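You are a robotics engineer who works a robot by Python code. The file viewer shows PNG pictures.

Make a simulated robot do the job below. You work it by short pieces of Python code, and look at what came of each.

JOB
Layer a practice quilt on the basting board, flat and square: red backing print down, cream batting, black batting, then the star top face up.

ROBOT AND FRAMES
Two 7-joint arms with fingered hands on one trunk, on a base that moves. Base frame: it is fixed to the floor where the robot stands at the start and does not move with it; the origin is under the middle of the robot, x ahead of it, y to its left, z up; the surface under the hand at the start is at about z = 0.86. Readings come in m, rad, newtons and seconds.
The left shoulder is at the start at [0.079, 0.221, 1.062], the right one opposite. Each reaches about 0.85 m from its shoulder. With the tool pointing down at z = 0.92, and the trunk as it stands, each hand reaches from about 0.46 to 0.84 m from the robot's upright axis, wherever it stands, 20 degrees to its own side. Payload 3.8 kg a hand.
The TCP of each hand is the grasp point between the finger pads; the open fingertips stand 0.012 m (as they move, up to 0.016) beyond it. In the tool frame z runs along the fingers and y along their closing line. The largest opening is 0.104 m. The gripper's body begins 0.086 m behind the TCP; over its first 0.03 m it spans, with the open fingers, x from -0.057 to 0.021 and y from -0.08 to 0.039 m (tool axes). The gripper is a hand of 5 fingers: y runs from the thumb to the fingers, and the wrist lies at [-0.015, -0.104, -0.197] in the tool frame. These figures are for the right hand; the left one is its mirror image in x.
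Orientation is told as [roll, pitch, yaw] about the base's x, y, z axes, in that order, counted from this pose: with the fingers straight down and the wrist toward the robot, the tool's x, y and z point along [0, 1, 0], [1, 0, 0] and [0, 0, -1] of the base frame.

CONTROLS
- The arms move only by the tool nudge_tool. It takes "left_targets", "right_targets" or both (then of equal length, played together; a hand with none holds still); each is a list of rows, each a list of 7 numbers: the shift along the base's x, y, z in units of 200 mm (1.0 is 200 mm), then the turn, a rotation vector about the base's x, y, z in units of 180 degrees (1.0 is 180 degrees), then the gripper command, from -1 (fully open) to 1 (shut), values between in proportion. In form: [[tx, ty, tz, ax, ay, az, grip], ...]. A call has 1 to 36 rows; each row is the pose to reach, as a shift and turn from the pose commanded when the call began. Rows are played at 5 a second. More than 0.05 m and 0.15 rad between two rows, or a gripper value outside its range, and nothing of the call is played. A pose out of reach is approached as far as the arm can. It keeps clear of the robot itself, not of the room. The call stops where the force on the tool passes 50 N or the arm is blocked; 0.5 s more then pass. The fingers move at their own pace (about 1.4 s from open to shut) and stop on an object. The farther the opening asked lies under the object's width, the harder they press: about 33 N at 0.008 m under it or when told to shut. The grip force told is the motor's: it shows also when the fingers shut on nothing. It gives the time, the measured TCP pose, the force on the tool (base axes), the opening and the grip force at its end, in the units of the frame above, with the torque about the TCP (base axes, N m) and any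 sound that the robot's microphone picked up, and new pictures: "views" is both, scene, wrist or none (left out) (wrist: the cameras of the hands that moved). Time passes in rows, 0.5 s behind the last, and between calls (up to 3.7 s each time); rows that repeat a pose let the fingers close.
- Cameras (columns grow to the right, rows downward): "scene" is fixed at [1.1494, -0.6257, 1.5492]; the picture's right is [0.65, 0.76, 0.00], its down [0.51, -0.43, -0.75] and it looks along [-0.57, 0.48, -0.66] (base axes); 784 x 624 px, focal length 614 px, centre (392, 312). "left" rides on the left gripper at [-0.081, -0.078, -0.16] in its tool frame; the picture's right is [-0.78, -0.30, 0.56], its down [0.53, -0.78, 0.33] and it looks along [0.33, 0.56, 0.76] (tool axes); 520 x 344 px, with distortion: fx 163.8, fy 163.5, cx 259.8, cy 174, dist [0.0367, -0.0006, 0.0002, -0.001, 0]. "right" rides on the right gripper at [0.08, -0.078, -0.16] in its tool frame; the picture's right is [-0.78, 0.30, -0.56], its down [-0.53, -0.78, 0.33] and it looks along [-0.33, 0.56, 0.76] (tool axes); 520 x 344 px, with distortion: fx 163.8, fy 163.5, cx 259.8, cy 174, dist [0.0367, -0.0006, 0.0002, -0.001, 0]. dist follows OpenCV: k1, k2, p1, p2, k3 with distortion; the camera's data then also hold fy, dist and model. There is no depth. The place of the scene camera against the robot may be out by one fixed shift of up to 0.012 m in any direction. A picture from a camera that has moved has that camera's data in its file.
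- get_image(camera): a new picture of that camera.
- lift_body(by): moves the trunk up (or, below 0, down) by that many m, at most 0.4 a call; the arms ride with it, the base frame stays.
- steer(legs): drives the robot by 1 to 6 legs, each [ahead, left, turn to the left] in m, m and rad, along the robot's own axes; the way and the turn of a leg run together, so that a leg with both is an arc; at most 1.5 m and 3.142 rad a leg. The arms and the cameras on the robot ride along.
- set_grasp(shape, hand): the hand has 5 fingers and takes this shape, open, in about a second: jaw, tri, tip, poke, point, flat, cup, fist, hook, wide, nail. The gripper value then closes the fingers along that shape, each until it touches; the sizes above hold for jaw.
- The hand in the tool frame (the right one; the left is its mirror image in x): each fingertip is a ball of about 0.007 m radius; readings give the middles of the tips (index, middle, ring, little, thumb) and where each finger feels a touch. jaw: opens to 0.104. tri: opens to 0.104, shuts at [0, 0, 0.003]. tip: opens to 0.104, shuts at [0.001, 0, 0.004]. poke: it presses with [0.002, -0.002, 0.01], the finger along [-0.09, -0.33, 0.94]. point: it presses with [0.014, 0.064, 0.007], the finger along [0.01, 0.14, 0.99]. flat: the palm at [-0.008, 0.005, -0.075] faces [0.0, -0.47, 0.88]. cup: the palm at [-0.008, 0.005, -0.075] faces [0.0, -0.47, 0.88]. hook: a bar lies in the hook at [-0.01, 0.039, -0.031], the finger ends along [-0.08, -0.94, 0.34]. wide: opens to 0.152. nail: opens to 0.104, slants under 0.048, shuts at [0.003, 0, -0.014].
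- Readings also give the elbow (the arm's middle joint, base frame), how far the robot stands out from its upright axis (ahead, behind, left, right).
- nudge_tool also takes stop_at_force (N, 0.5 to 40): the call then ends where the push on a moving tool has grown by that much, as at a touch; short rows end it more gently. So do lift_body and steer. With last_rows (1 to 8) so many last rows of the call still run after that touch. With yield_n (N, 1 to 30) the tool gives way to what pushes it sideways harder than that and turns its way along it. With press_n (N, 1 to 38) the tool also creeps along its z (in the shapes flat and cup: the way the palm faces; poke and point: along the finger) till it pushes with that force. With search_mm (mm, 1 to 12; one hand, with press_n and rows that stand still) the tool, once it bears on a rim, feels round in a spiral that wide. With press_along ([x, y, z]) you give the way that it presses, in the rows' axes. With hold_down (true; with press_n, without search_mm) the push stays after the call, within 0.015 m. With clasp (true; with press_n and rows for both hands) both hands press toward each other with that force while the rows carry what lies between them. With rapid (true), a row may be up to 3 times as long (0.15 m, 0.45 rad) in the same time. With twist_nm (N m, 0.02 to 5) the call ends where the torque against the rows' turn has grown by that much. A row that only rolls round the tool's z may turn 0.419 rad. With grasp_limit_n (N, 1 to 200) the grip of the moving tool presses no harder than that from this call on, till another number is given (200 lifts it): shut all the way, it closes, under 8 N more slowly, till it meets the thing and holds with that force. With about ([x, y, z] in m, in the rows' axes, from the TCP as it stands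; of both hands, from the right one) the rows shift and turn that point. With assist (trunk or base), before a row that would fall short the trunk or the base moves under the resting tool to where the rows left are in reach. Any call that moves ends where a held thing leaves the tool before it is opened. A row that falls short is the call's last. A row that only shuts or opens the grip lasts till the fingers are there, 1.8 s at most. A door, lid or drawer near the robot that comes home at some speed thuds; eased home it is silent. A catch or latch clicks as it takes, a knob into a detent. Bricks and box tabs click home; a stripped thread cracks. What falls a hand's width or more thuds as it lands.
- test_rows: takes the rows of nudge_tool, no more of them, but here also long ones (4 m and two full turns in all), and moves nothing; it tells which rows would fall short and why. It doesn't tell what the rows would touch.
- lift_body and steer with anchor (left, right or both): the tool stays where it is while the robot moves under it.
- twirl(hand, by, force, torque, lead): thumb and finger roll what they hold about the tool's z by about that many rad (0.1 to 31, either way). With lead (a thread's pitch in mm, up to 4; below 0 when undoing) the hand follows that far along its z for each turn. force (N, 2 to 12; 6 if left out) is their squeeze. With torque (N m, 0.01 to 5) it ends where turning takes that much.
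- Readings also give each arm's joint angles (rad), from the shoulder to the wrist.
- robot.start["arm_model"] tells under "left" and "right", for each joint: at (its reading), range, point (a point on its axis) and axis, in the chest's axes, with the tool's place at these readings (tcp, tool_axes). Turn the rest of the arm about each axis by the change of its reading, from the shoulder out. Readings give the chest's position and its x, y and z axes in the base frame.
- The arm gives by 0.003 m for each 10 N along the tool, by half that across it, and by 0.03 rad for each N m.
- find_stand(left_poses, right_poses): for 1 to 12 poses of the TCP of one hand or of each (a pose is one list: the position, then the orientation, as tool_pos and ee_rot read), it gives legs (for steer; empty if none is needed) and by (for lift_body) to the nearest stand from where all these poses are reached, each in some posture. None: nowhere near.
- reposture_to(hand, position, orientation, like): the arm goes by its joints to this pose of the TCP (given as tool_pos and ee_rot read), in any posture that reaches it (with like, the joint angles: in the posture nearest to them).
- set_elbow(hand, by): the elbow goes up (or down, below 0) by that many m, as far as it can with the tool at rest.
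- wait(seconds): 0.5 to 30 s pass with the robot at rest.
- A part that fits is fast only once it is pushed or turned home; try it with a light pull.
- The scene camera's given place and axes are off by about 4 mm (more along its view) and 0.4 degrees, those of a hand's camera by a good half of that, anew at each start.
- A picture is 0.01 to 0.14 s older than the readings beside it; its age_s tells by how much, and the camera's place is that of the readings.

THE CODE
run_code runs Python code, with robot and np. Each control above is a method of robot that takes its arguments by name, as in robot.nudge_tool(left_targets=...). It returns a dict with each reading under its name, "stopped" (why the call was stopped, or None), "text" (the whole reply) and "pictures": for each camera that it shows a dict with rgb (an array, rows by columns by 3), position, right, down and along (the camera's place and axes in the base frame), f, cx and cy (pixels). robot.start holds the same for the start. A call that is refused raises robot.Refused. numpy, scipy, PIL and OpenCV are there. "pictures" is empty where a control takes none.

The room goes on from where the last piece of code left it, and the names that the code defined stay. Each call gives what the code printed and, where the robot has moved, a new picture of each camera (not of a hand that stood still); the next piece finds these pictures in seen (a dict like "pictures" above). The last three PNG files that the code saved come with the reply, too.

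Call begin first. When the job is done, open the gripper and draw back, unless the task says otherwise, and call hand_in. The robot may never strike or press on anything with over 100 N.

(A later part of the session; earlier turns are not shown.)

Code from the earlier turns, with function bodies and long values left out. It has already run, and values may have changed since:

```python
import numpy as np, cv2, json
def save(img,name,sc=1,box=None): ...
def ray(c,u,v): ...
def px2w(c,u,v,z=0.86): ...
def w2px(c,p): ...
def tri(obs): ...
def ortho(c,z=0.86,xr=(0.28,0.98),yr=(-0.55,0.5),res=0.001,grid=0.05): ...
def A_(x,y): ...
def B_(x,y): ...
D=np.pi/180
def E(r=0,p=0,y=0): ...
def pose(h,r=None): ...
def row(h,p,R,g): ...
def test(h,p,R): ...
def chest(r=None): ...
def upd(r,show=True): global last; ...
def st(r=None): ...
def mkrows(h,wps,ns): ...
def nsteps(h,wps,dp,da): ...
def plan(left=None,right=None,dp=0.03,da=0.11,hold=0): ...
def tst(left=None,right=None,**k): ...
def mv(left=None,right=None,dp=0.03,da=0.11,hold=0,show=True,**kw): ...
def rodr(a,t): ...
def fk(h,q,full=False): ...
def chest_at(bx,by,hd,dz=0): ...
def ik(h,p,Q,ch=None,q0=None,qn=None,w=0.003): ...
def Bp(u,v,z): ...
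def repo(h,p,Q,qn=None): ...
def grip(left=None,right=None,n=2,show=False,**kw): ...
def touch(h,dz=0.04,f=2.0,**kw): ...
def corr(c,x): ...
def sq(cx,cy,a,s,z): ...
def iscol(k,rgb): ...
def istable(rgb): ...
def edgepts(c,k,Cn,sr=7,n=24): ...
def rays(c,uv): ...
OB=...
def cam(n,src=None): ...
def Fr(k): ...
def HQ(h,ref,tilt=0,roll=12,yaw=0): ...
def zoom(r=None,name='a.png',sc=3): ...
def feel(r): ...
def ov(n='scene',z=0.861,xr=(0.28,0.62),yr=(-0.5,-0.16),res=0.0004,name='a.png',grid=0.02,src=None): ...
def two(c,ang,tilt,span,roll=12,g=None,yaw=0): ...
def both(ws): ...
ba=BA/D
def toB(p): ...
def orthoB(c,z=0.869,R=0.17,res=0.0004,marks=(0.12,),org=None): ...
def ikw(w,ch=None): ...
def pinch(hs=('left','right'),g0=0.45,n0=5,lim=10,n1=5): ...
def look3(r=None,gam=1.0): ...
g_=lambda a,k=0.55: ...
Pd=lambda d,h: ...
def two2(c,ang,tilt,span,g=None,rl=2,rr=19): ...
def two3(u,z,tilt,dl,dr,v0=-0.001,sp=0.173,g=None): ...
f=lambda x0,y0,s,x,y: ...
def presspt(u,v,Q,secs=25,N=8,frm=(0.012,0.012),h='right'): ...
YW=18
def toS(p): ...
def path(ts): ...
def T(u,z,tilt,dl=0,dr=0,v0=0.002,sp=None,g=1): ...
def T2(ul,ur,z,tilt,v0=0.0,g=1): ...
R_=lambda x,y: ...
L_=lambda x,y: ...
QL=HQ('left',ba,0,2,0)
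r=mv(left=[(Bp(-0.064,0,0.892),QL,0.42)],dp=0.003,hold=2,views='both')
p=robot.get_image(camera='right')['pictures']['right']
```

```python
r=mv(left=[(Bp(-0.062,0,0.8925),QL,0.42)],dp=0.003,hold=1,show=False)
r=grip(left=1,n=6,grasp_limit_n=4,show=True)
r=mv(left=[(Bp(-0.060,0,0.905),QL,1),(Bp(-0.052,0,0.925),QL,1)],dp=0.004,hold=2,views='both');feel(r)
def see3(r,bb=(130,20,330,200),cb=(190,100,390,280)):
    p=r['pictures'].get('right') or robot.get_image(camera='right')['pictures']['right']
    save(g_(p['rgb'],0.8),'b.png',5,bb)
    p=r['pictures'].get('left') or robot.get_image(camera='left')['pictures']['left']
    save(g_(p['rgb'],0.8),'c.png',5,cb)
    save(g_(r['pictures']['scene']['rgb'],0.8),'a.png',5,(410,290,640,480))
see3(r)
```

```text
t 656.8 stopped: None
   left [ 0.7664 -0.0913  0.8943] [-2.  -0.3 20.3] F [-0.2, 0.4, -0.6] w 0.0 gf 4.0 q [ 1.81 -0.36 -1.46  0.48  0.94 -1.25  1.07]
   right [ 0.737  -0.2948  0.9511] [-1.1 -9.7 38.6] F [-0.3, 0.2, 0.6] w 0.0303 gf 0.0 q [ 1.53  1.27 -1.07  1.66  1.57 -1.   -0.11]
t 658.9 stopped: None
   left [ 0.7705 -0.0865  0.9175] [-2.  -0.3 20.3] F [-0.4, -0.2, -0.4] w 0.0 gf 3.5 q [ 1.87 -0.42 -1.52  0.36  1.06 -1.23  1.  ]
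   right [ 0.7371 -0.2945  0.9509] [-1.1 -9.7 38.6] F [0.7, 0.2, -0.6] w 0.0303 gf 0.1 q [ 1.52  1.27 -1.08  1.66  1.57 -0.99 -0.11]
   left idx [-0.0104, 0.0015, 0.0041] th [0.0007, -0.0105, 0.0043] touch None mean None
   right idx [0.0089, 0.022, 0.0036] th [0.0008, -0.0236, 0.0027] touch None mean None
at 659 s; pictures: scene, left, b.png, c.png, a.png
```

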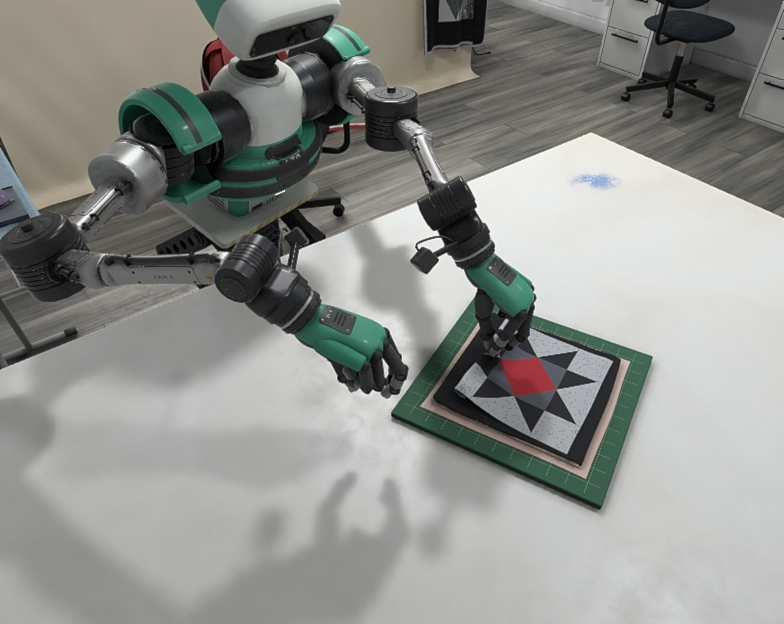

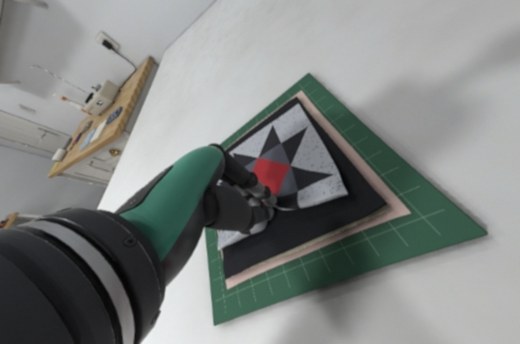

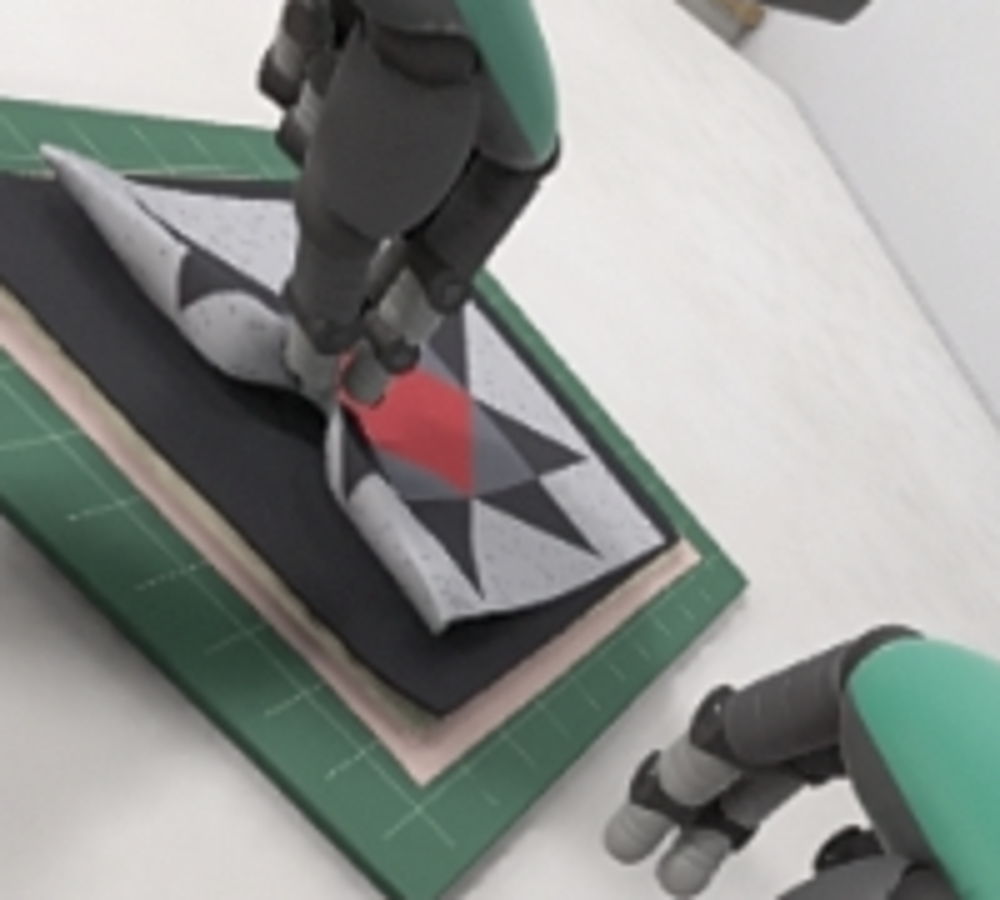

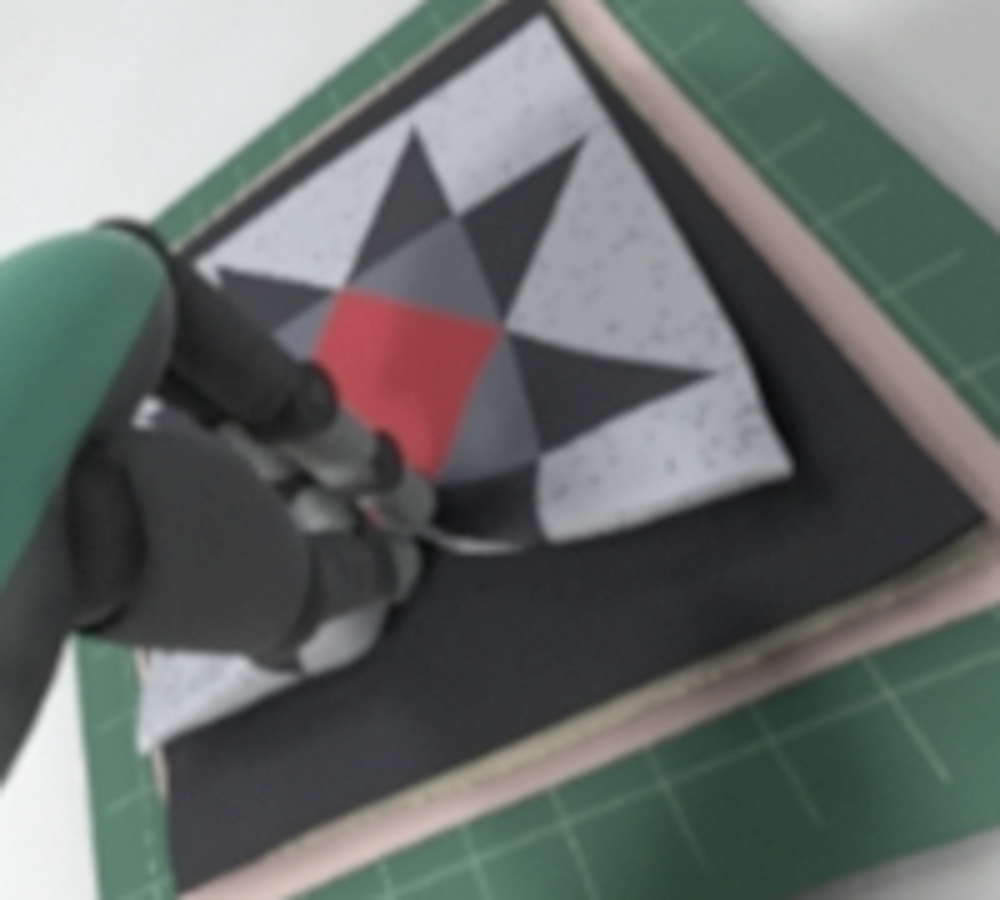

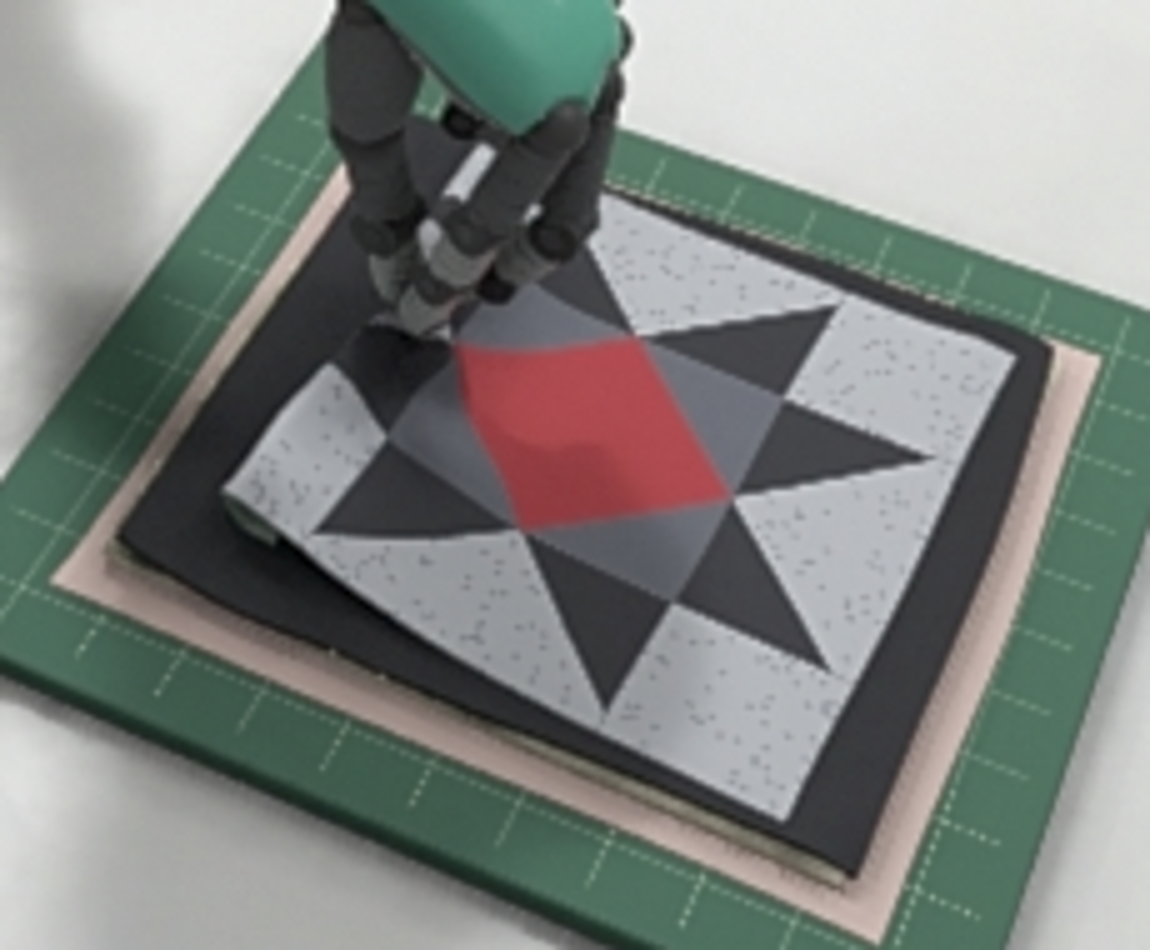

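```python
wa=28
OB['W']=[0.575,0.215,wa*D,0.2,0.861];W=Fr('W')
print(toB(W(0.1,-0.1,0)),toB(W(-0.1,-0.1,0)))
up=[(Bp(-0.04,0.006,0.97),HQ('left',ba,15,2,0),1),(Bp(-0.02,0.02,1.03),HQ('left',ba,28,2,0),1),(Bp(-0.015,0.04,1.09),HQ('left',ba,35,2,0),1)]
go=[(W(-0.10,0,1.085),HQ('left',wa,25,2,0),1),(W(-0.10,0,1.03),HQ('left',wa,20,2,0),1),(W(0.05,0,0.91),HQ('left',wa,0,2,0),1)]
print(tst(left=up+go,dp=0.05,da=0.2))
print(tst(**both([two(W(0.07,0,1.0),wa,10,0.158,2,1,YW),two(W(0.07,0,0.875),wa,0,0.158,2,1,YW),two(W(0.0,0,1.09),wa,30,0.158,2,1,YW)]),dp=0.05,da=0.2))
```

```text
[-0.0228  0.2671  0.    ] [-0.2211  0.2406  0.    ]
every row is in reach
every row is in reach
at 659 s; pictures: scene
```

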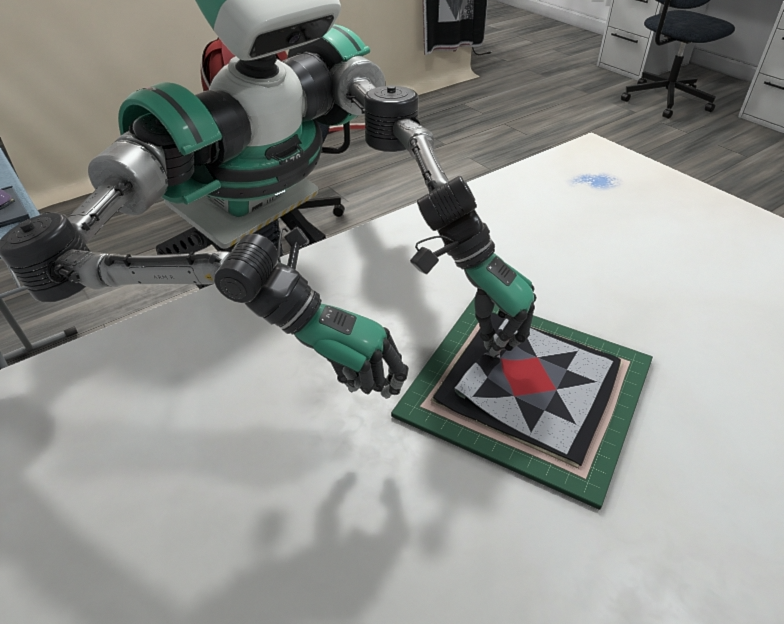

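```python
OB['W']=[0.595,0.185,wa*D,0.2,0.861];W=Fr('W')
r=mv(left=up,dp=0.008,hold=2,views='both',grasp_limit_n=9);feel(r)
look3(r)
```

```text
t 664.7 stopped: None
   left [ 0.7984 -0.0357  1.0899] [ -2.2 -34.7  20.3] F [0.7, 0.3, 0.4] w 0.0 gf 8.9 q [ 2.07 -0.05 -1.58  1.03  0.62 -1.27  1.37]
   right [ 0.737  -0.2947  0.9511] [-1.1 -9.7 38.6] F [0.1, -1.1, 0.0] w 0.0303 gf 0.0 q [ 1.54  1.27 -1.1   1.66  1.58 -0.99 -0.11]
   left idx [-0.0077, -0.0038, 0.0015] th [0.0008, -0.0074, 0.0036] touch None mean [-0.09, 0.23, 0.03]
   right idx [0.0089, 0.022, 0.0036] th [0.0008, -0.0236, 0.0027] touch None mean [-0.06, -0.26, -0.15]
at 665 s; pictures: scene, left, c.png
```

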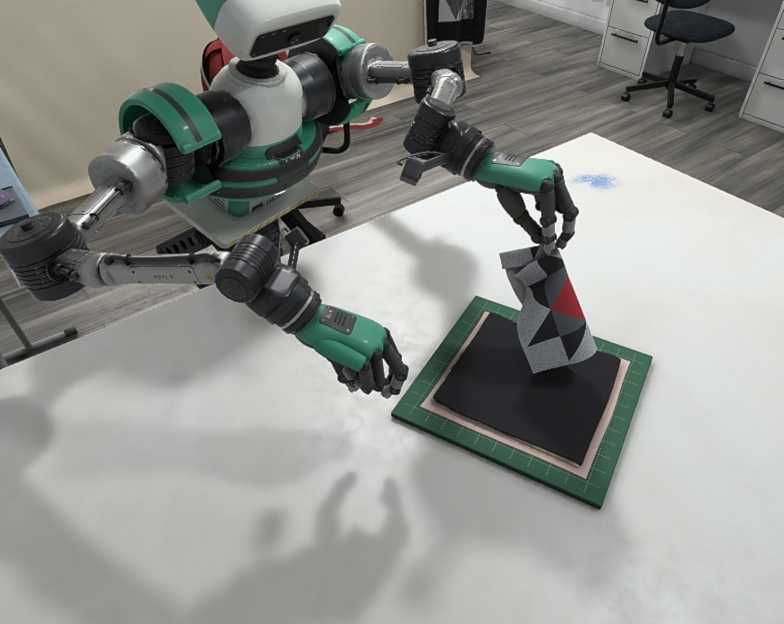

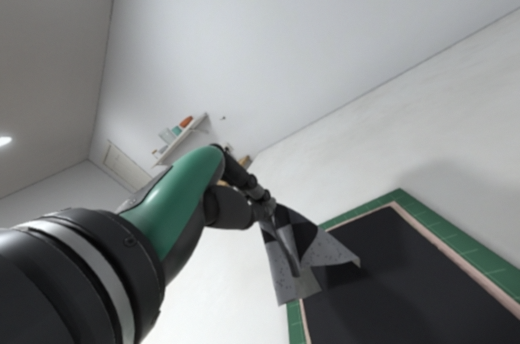

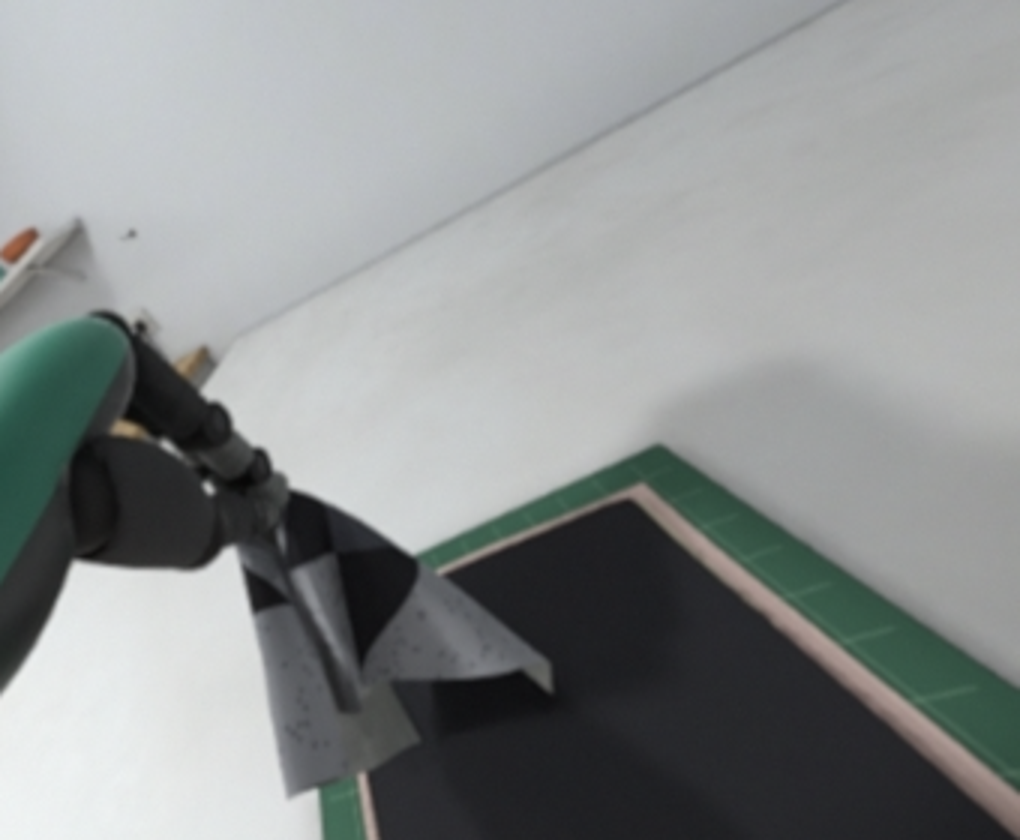

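```python
QW=lambda t:HQ('left',wa,t,2,0)
print(tst(left=[(W(-0.13,0,1.09),QW(25),1),(W(-0.12,0,1.04),QW(20),1),(W(0.06,0,0.90),QW(0),1)],dp=0.05))
r=mv(left=[(W(-0.13,0,1.095),QW(25),1)],dp=0.014,hold=2,show=False)
r=mv(left=[(W(-0.125,0,1.06),QW(20),1),(W(-0.09,0,1.03),QW(12),1),(W(-0.04,0,0.995),QW(5),1),(W(0.01,0,0.955),QW(0),1)],dp=0.008,hold=1,views='both');feel(r)
look3(r)
save(r['pictures']['scene']['rgb'],'a.png',4,(440,140,680,340))
```

```text
every row is in reach
t 678.3 stopped: None
   left [0.6035 0.1882 0.9527] [-2.  -0.3 28.1] F [0.4, 0.6, -0.1] w 0.0 gf 9.1 q [ 2.03  0.85 -1.61  1.87  1.13 -1.45  1.32]
   right [ 0.7373 -0.2944  0.9507] [-1.1 -9.7 38.6] F [-0.3, -0.2, -1.0] w 0.0303 gf 0.1 q [ 1.58  1.28 -1.14  1.66  1.59 -0.98 -0.11]
   left idx [-0.0093, -0.0029, 0.0023] th [0.0003, -0.0061, 0.0041] touch None mean None
   right idx [0.0089, 0.022, 0.0036] th [0.0008, -0.0236, 0.0027] touch None mean None
at 679 s; pictures: scene, left, c.png, a.png
```

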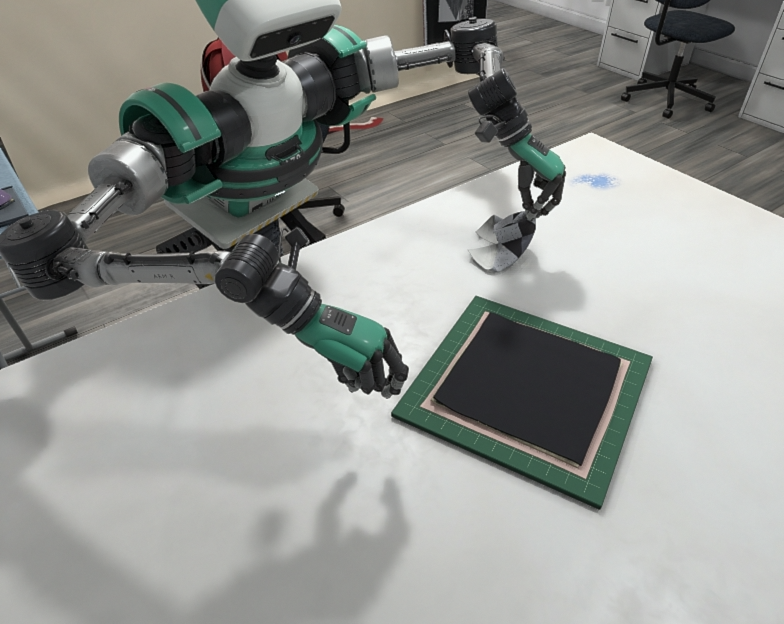

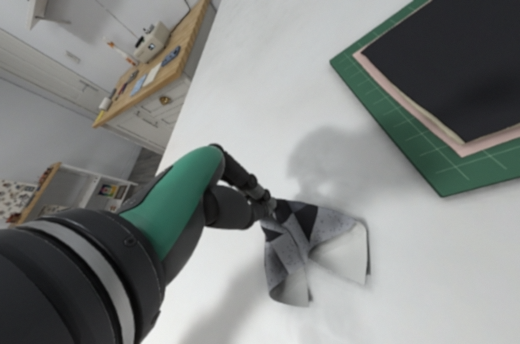

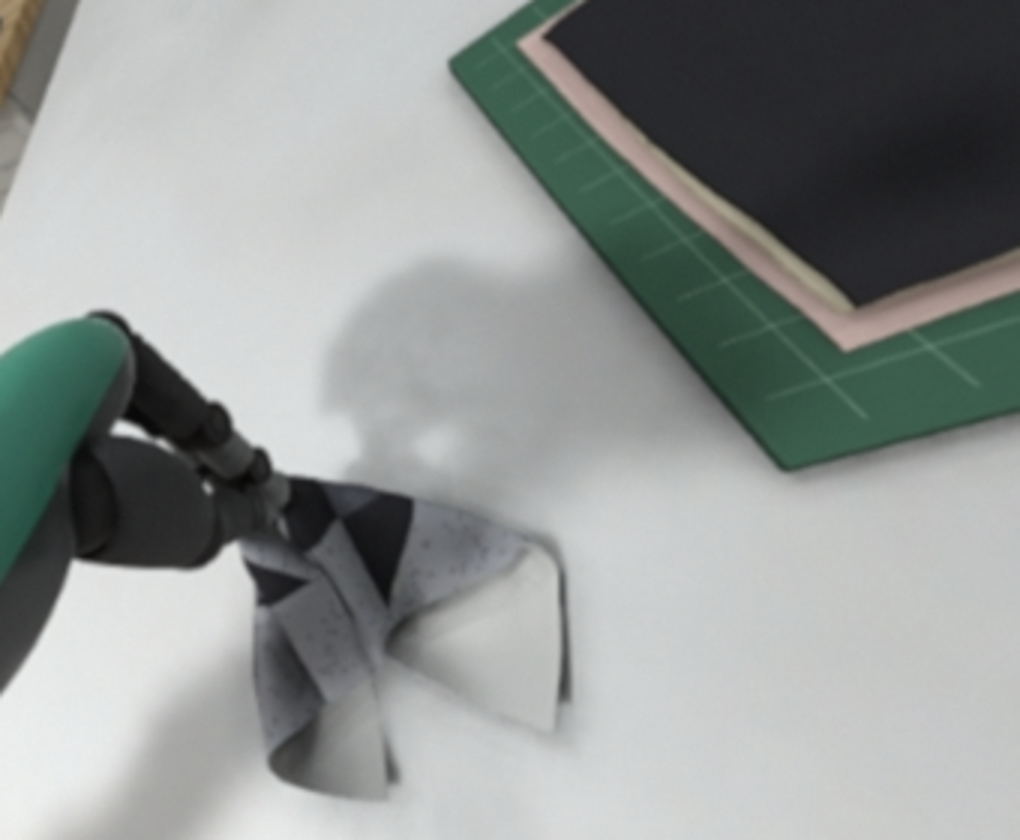

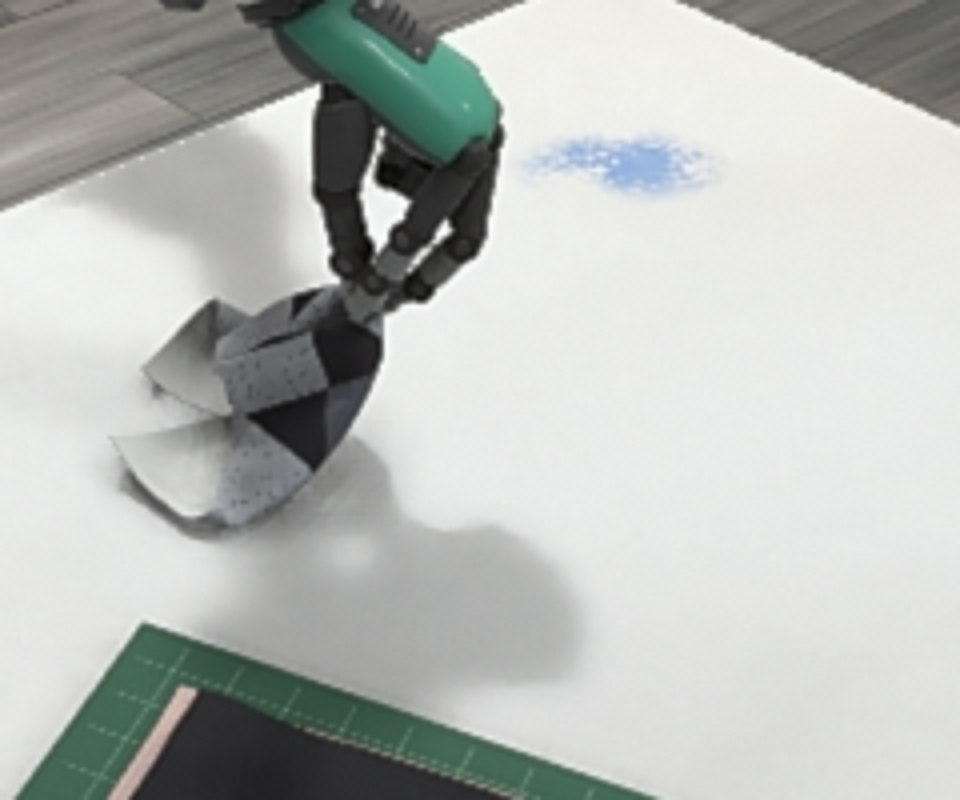

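```python
r=mv(left=[(W(0.05,0,0.925),QW(0),1),(W(0.085,0,0.90),QW(0),1),(W(0.105,0,0.888),QW(0),1)],dp=0.008,hold=1,views='both');feel(r)
save(r['pictures']['scene']['rgb'],'a.png',4,(440,160,680,340))
save(r['pictures']['left']['rgb'],'c.png',4,(200,130,460,340))
```

```text
t 683.3 stopped: None
   left [0.688  0.234  0.8876] [-1.9 -0.1 28. ] F [0.2, -1.5, 0.5] w 0.0 gf 8.3 q [ 1.89  0.71 -1.66  1.48  1.07 -1.22  1.16]
   right [ 0.7373 -0.2945  0.9507] [-1.1 -9.7 38.6] F [-0.9, 0.1, -0.7] w 0.0303 gf 0.1 q [ 1.58  1.28 -1.14  1.66  1.59 -0.98 -0.11]
   left idx [-0.0093, -0.0029, 0.0023] th [0.0003, -0.0061, 0.0041] touch None mean None
   right idx [0.0089, 0.022, 0.0036] th [0.0008, -0.0236, 0.0027] touch None mean None
at 683 s; pictures: scene, left, a.png, c.png
```

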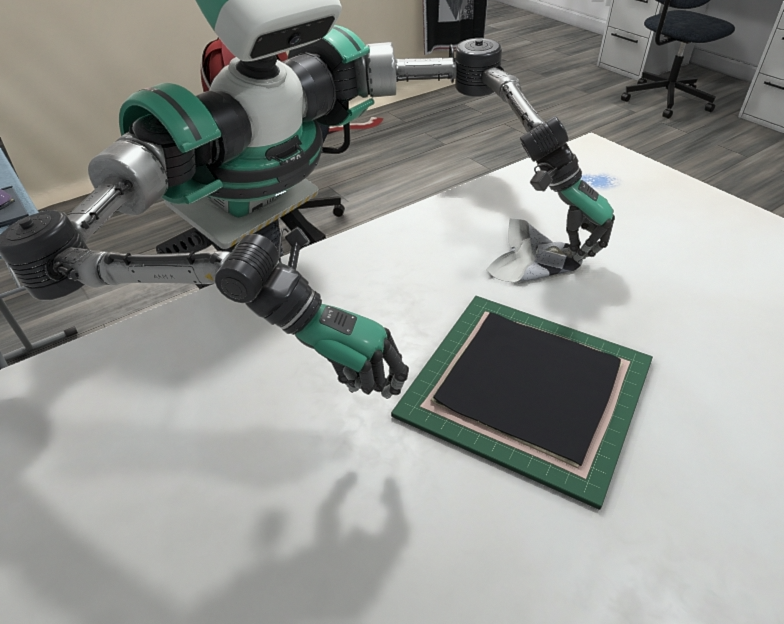

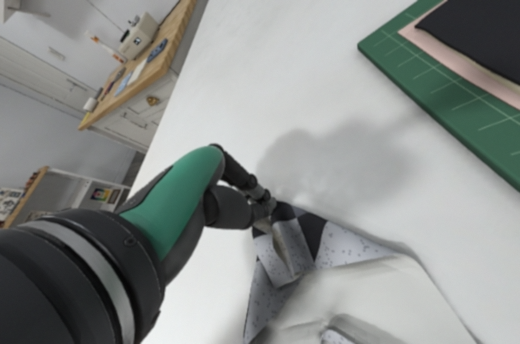

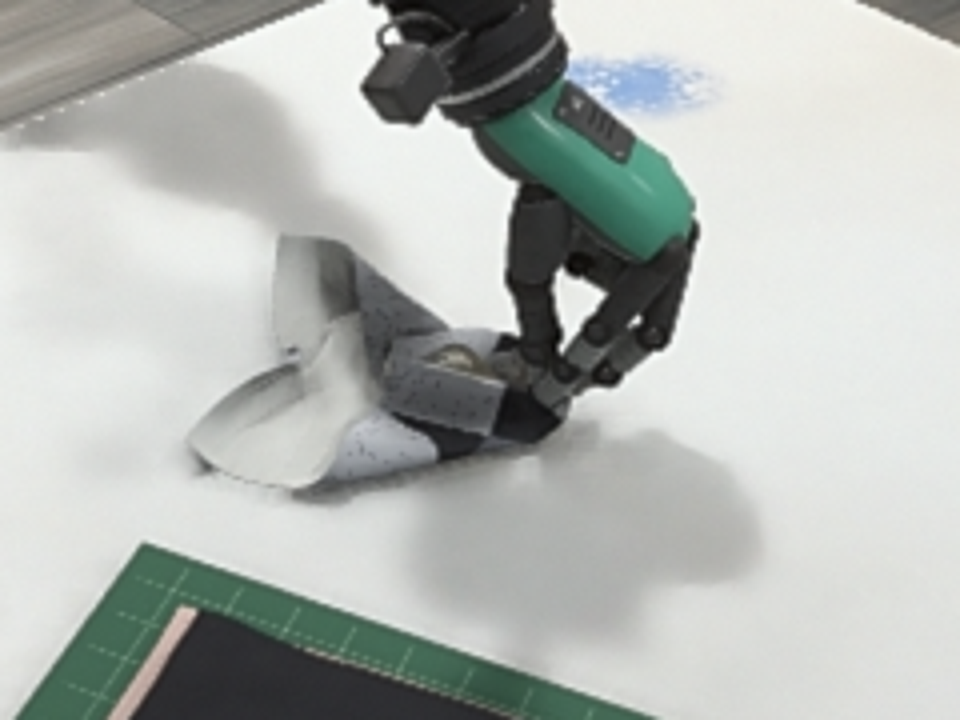

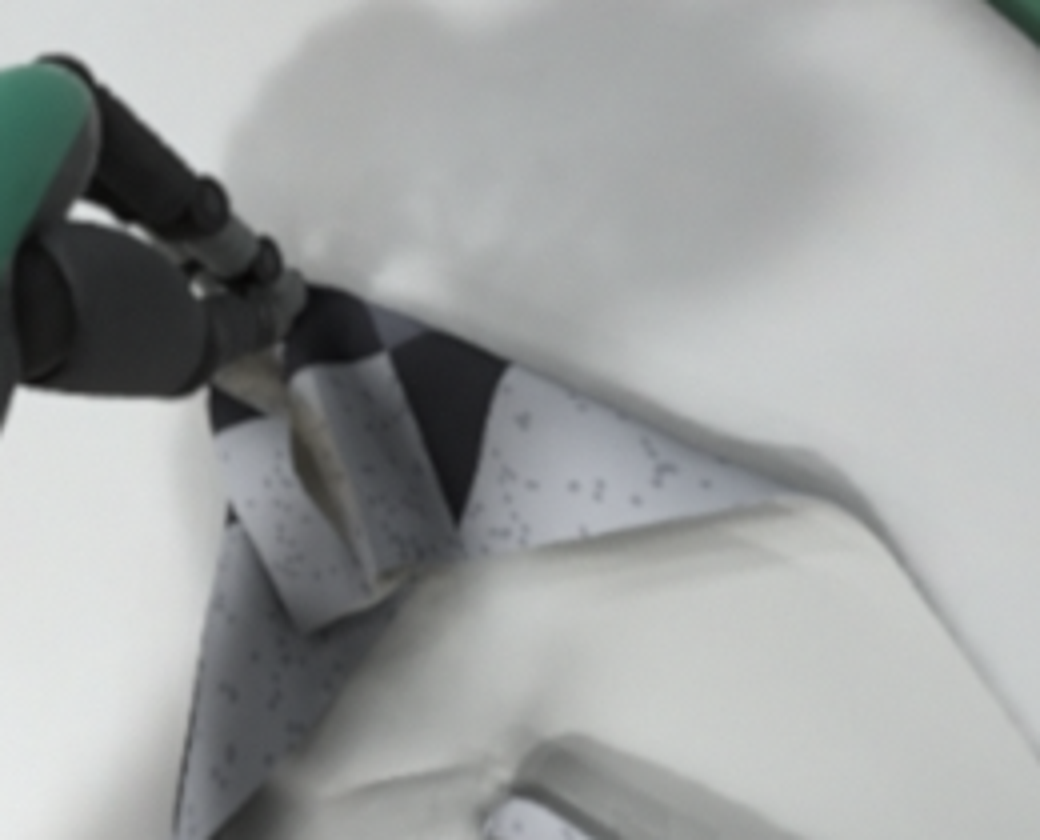

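```python
r=grip(left=0.4,n=4)
r=mv(left=[(W(0.115,0,0.91),QW(0),0.4),(W(0.11,0.0,0.97),QW(0),0.4)],dp=0.012,hold=2,views='both')
def orthoW(c,z=0.861,R=0.16,res=0.0004,key='W',marks=(0.10,)):
    F=Fr(key);o=F(0,0,z);u=F(1,0,z)-o;v=F(0,1,z)-o
    us=np.arange(R,-R,-res);Vv,Uu=np.meshgrid(us,us)
    uv=np.nan_to_num(w2px(c,o+Uu[...,None]*u+Vv[...,None]*v),nan=-100).astype(np.float32)
    im=cv2.remap(np.ascontiguousarray(c['rgb']),uv[...,0],uv[...,1],cv2.INTER_CUBIC)
    for t in np.arange(-0.14,0.141,0.02):
        a=int(round((R-t)/res));cv2.line(im,(0,a),(8,a),(255,0,0),1);cv2.line(im,(a,0),(a,8),(255,0,0),1)
        cv2.putText(im,'%d'%round(t*1000),(10,a+4),0,0.35,(255,0,0),1);cv2.putText(im,'%d'%round(t*1000),(a-10,20),0,0.35,(255,0,0),1)
        for s in np.arange(-0.14,0.141,0.02):
            cv2.circle(im,(int(round((R-s)/res)),a),1,(0,100,255),-1)
    return im
def toW(p,key='W'):
    cx,cy,a=OB[key][:3];d=np.array(p[:2])-[cx,cy]
    return np.round([d@[np.cos(a),np.sin(a)],d@[-np.sin(a),np.cos(a)],p[2]],4)
save(r['pictures']['scene']['rgb'],'a.png',5,(460,180,660,320))
save(orthoW(cam('left',r['pictures'])),'c.png')
```

```text
t 687.5 stopped: None
   left [0.6924 0.236  0.9714] [-1.9 -0.1 28. ] F [-0.1, -0.4, 0.7] w 0.0327 gf 0.1 q [ 2.    0.68 -1.58  1.41  1.17 -1.34  1.05]
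   right [ 0.7372 -0.2944  0.9508] [-1.1 -9.7 38.6] F [0.9, 0.0, 0.0] w 0.0303 gf 0.1 q [ 1.55  1.27 -1.1   1.66  1.58 -0.98 -0.11]
at 688 s; pictures: scene, left, a.png, c.png
```

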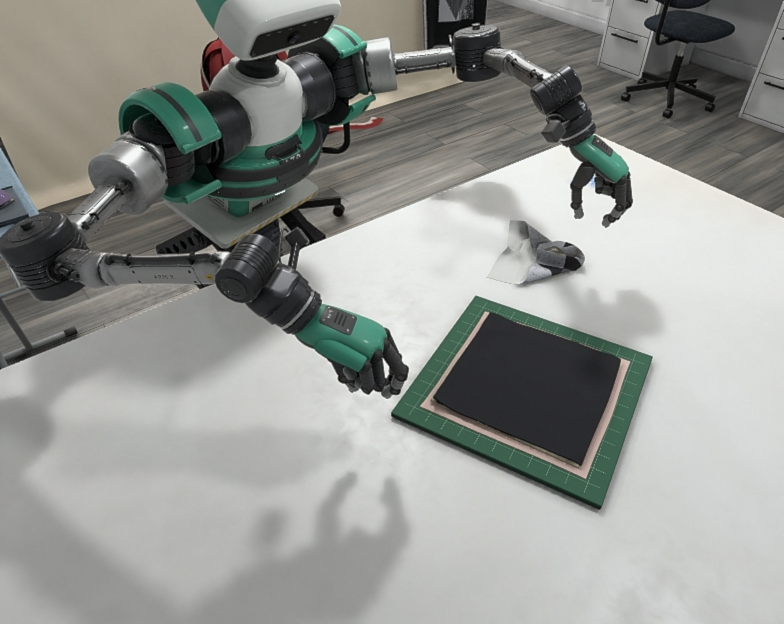

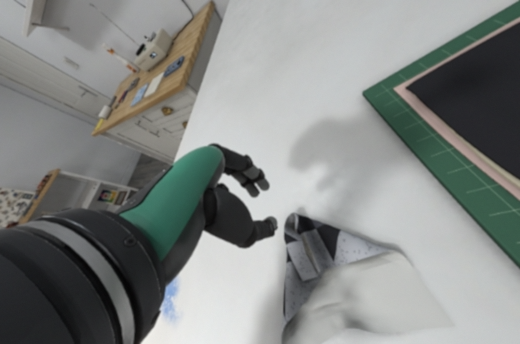

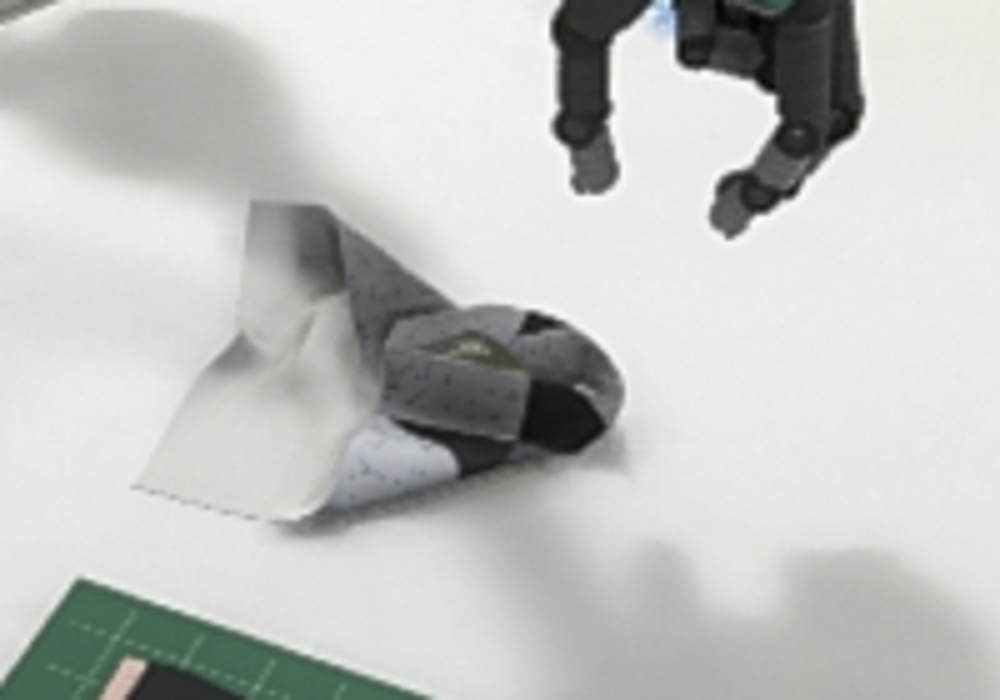

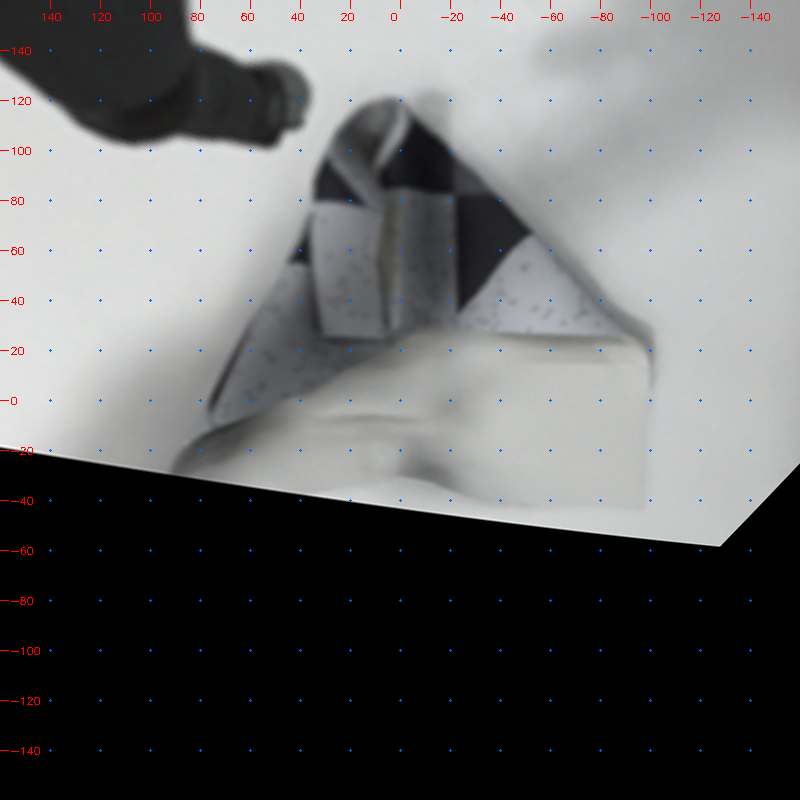

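```python
wl=(W(0.04,0.11,0.96),HQ('left',wa,0,2,10),0.42);wr=(W(0.04,-0.10,0.96),HQ('right',wa,0,2,10),0.42)
print(tst(left=[wl],right=[wr],dp=0.05))
r=mv(left=[wl],right=[(Bp(-0.12,0.0,0.98),HQ('right',wa,5,2,12),0.42)],dp=0.03,show=False)
r=mv(right=[wr],dp=0.03,hold=1,views='both')
pl=robot.get_image(camera='left')['pictures']['left']
save(r['pictures']['right']['rgb'],'b.png',5,(90,100,290,280))
save(pl['rgb'],'c.png',5,(230,100,430,280))
save(r['pictures']['scene']['rgb'],'a.png',5,(460,180,660,320))
PL=dict(left=pl)
```

```text
every row is in reach
t 691.7 stopped: None
   left [0.5775 0.3001 0.9601] [-1.9  0.2 18.1] F [-0.5, -0.6, -0.1] w 0.0313 gf 0.0 q [ 2.02  1.17 -1.58  1.86  1.26 -1.26  0.85]
   right [0.6814 0.1167 0.9594] [ 2.1  0.1 38.2] F [0.4, 0.1, 0.6] w 0.0304 gf 0.0 q [ 1.81  0.17 -1.31  1.19  1.16 -1.25  0.59]
at 692 s; pictures: scene, right, left, b.png, c.png, a.png
```

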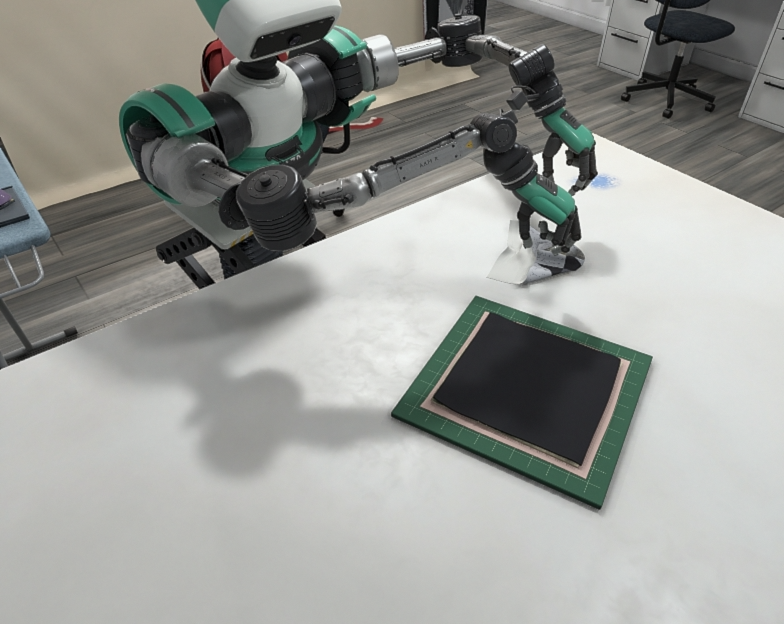

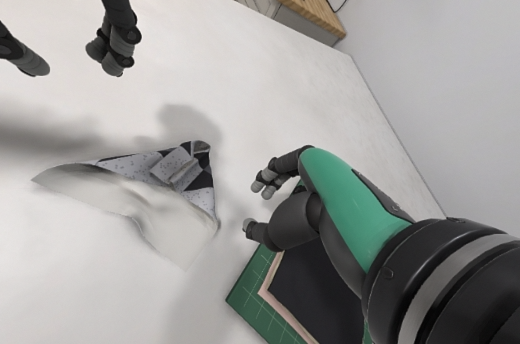

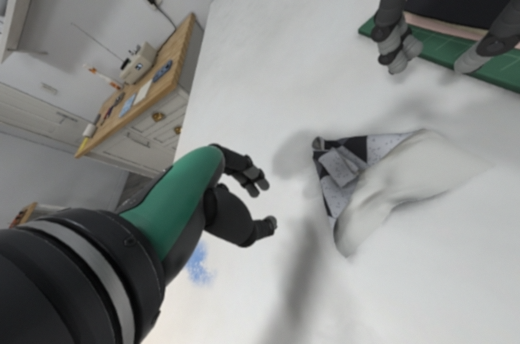

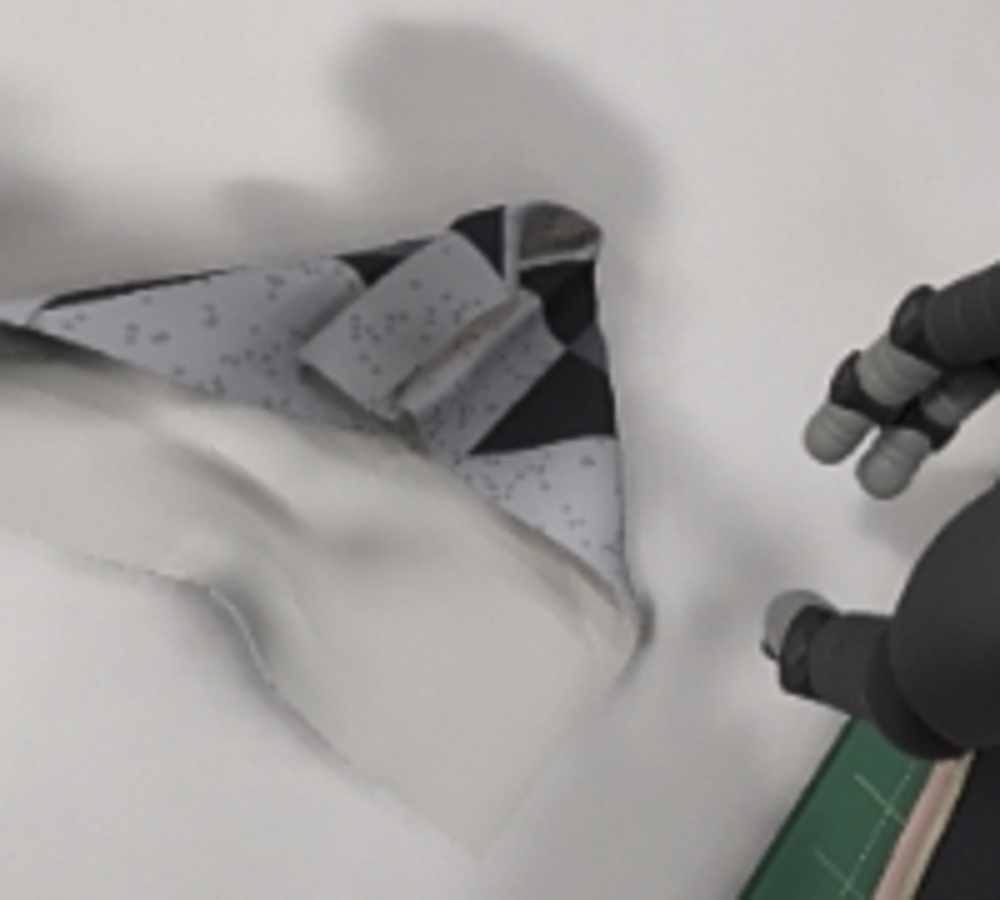

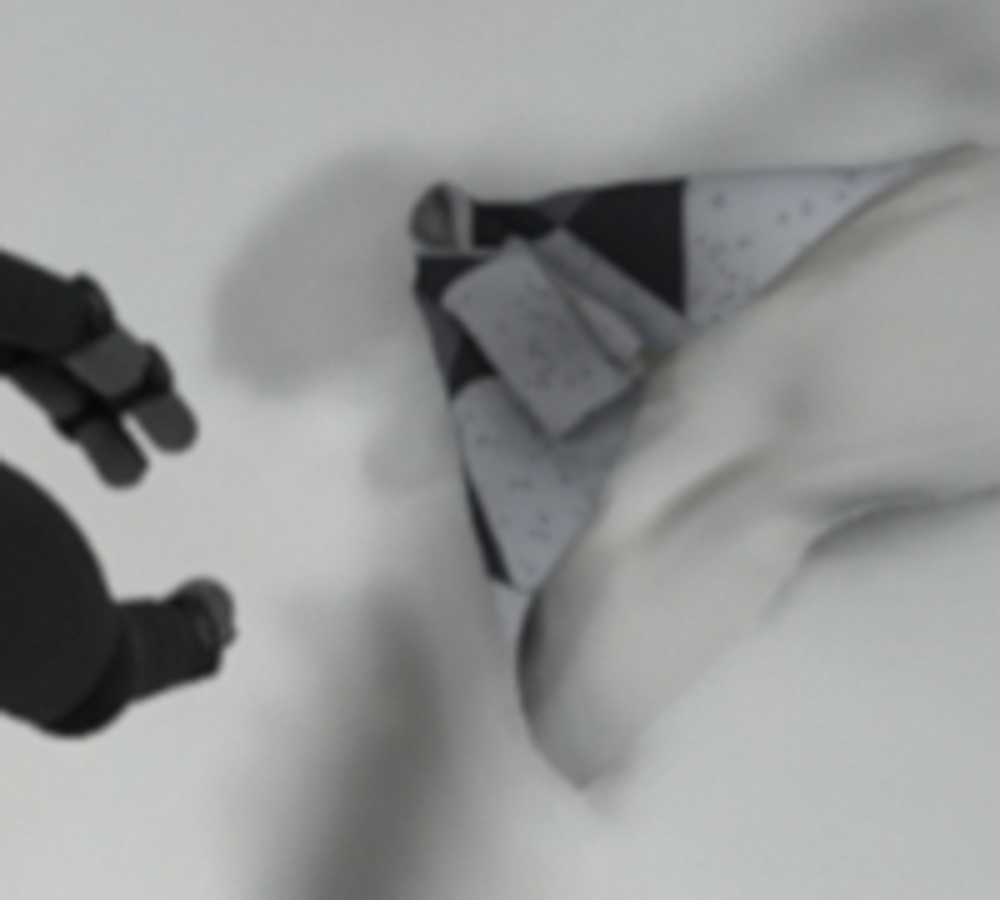

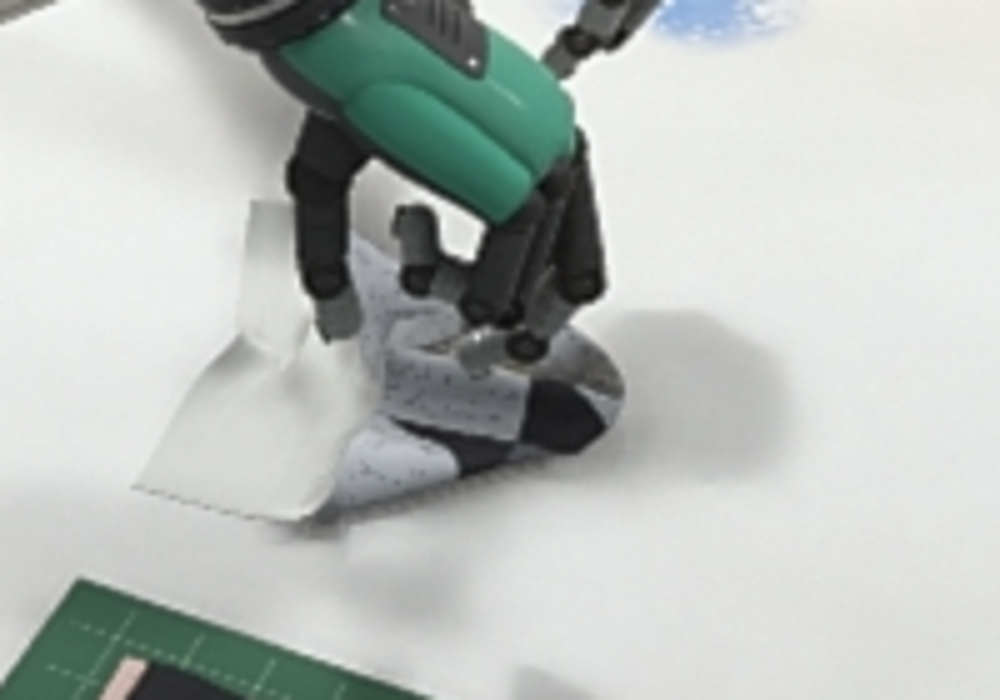

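```python
cr,cl=cam('right'),cam('left',PL)
R_=lambda x,y:(cr,x/5+90,y/5+100);L_=lambda x,y:(cl,x/5+230,y/5+100)
for n,a,b in [('Lcrease end',(298,355),(560,437)),('L crease/black',(452,230),(443,298)),('L tip',(388,418),(640,370)),('L edge/black',(510,292),(517,238)),('R crease end',(402,405),(640,350)),('R star pt',(468,455),(684,318)),('R x',(570,348),(570,228)),('R spike side',(612,437),(686,180)),('NR corner',(478,858),None),('apex',(590,225),(430,195))]:
    if b: p,e=tri([R_(*a),L_(*b)]);print(n,toW(p),np.round(e,4))
    else: print(n,toW(px2w(cr,a[0]/5+90,a[1]/5+100,0.861)))
p,e=tri([(cr,31,180),L_(583,790)]);print('NL',toW(p),e)
save(orthoW(cr,z=0.875,R=0.14,res=0.0003),'b.png');save(orthoW(cl,z=0.875,R=0.14,res=0.0003),'c.png')
```

```text
Lcrease end [0.0248 0.0232 0.8746] [0.0004 0.0004]
L crease/black [0.0731 0.0198 0.8921] [0.0005 0.0005]
L tip [ 0.0256 -0.0041  0.8758] [0. 0.]
L edge/black [ 0.0664 -0.0047  0.9012] [0.0009 0.0009]
R crease end [ 0.0268 -0.0057  0.8867] [0.0005 0.0005]
R star pt [ 0.0343 -0.0253  0.8629] [0.0002 0.0002]
R x [ 0.0785 -0.025   0.8674] [0.0017 0.0017]
R spike side [ 0.0638 -0.0538  0.8705] [0.0002 0.0002]
NR corner [-0.0441 -0.0982  0.861 ]
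apex [ 0.1127 -0.0026  0.8805] [0.0006 0.0006]
NL [-0.0459  0.078   0.8818] [np.float64(9.168174371494474e-05), np.float64(9.168174371485354e-05)]
at 692 s; pictures: b.png, c.png
```

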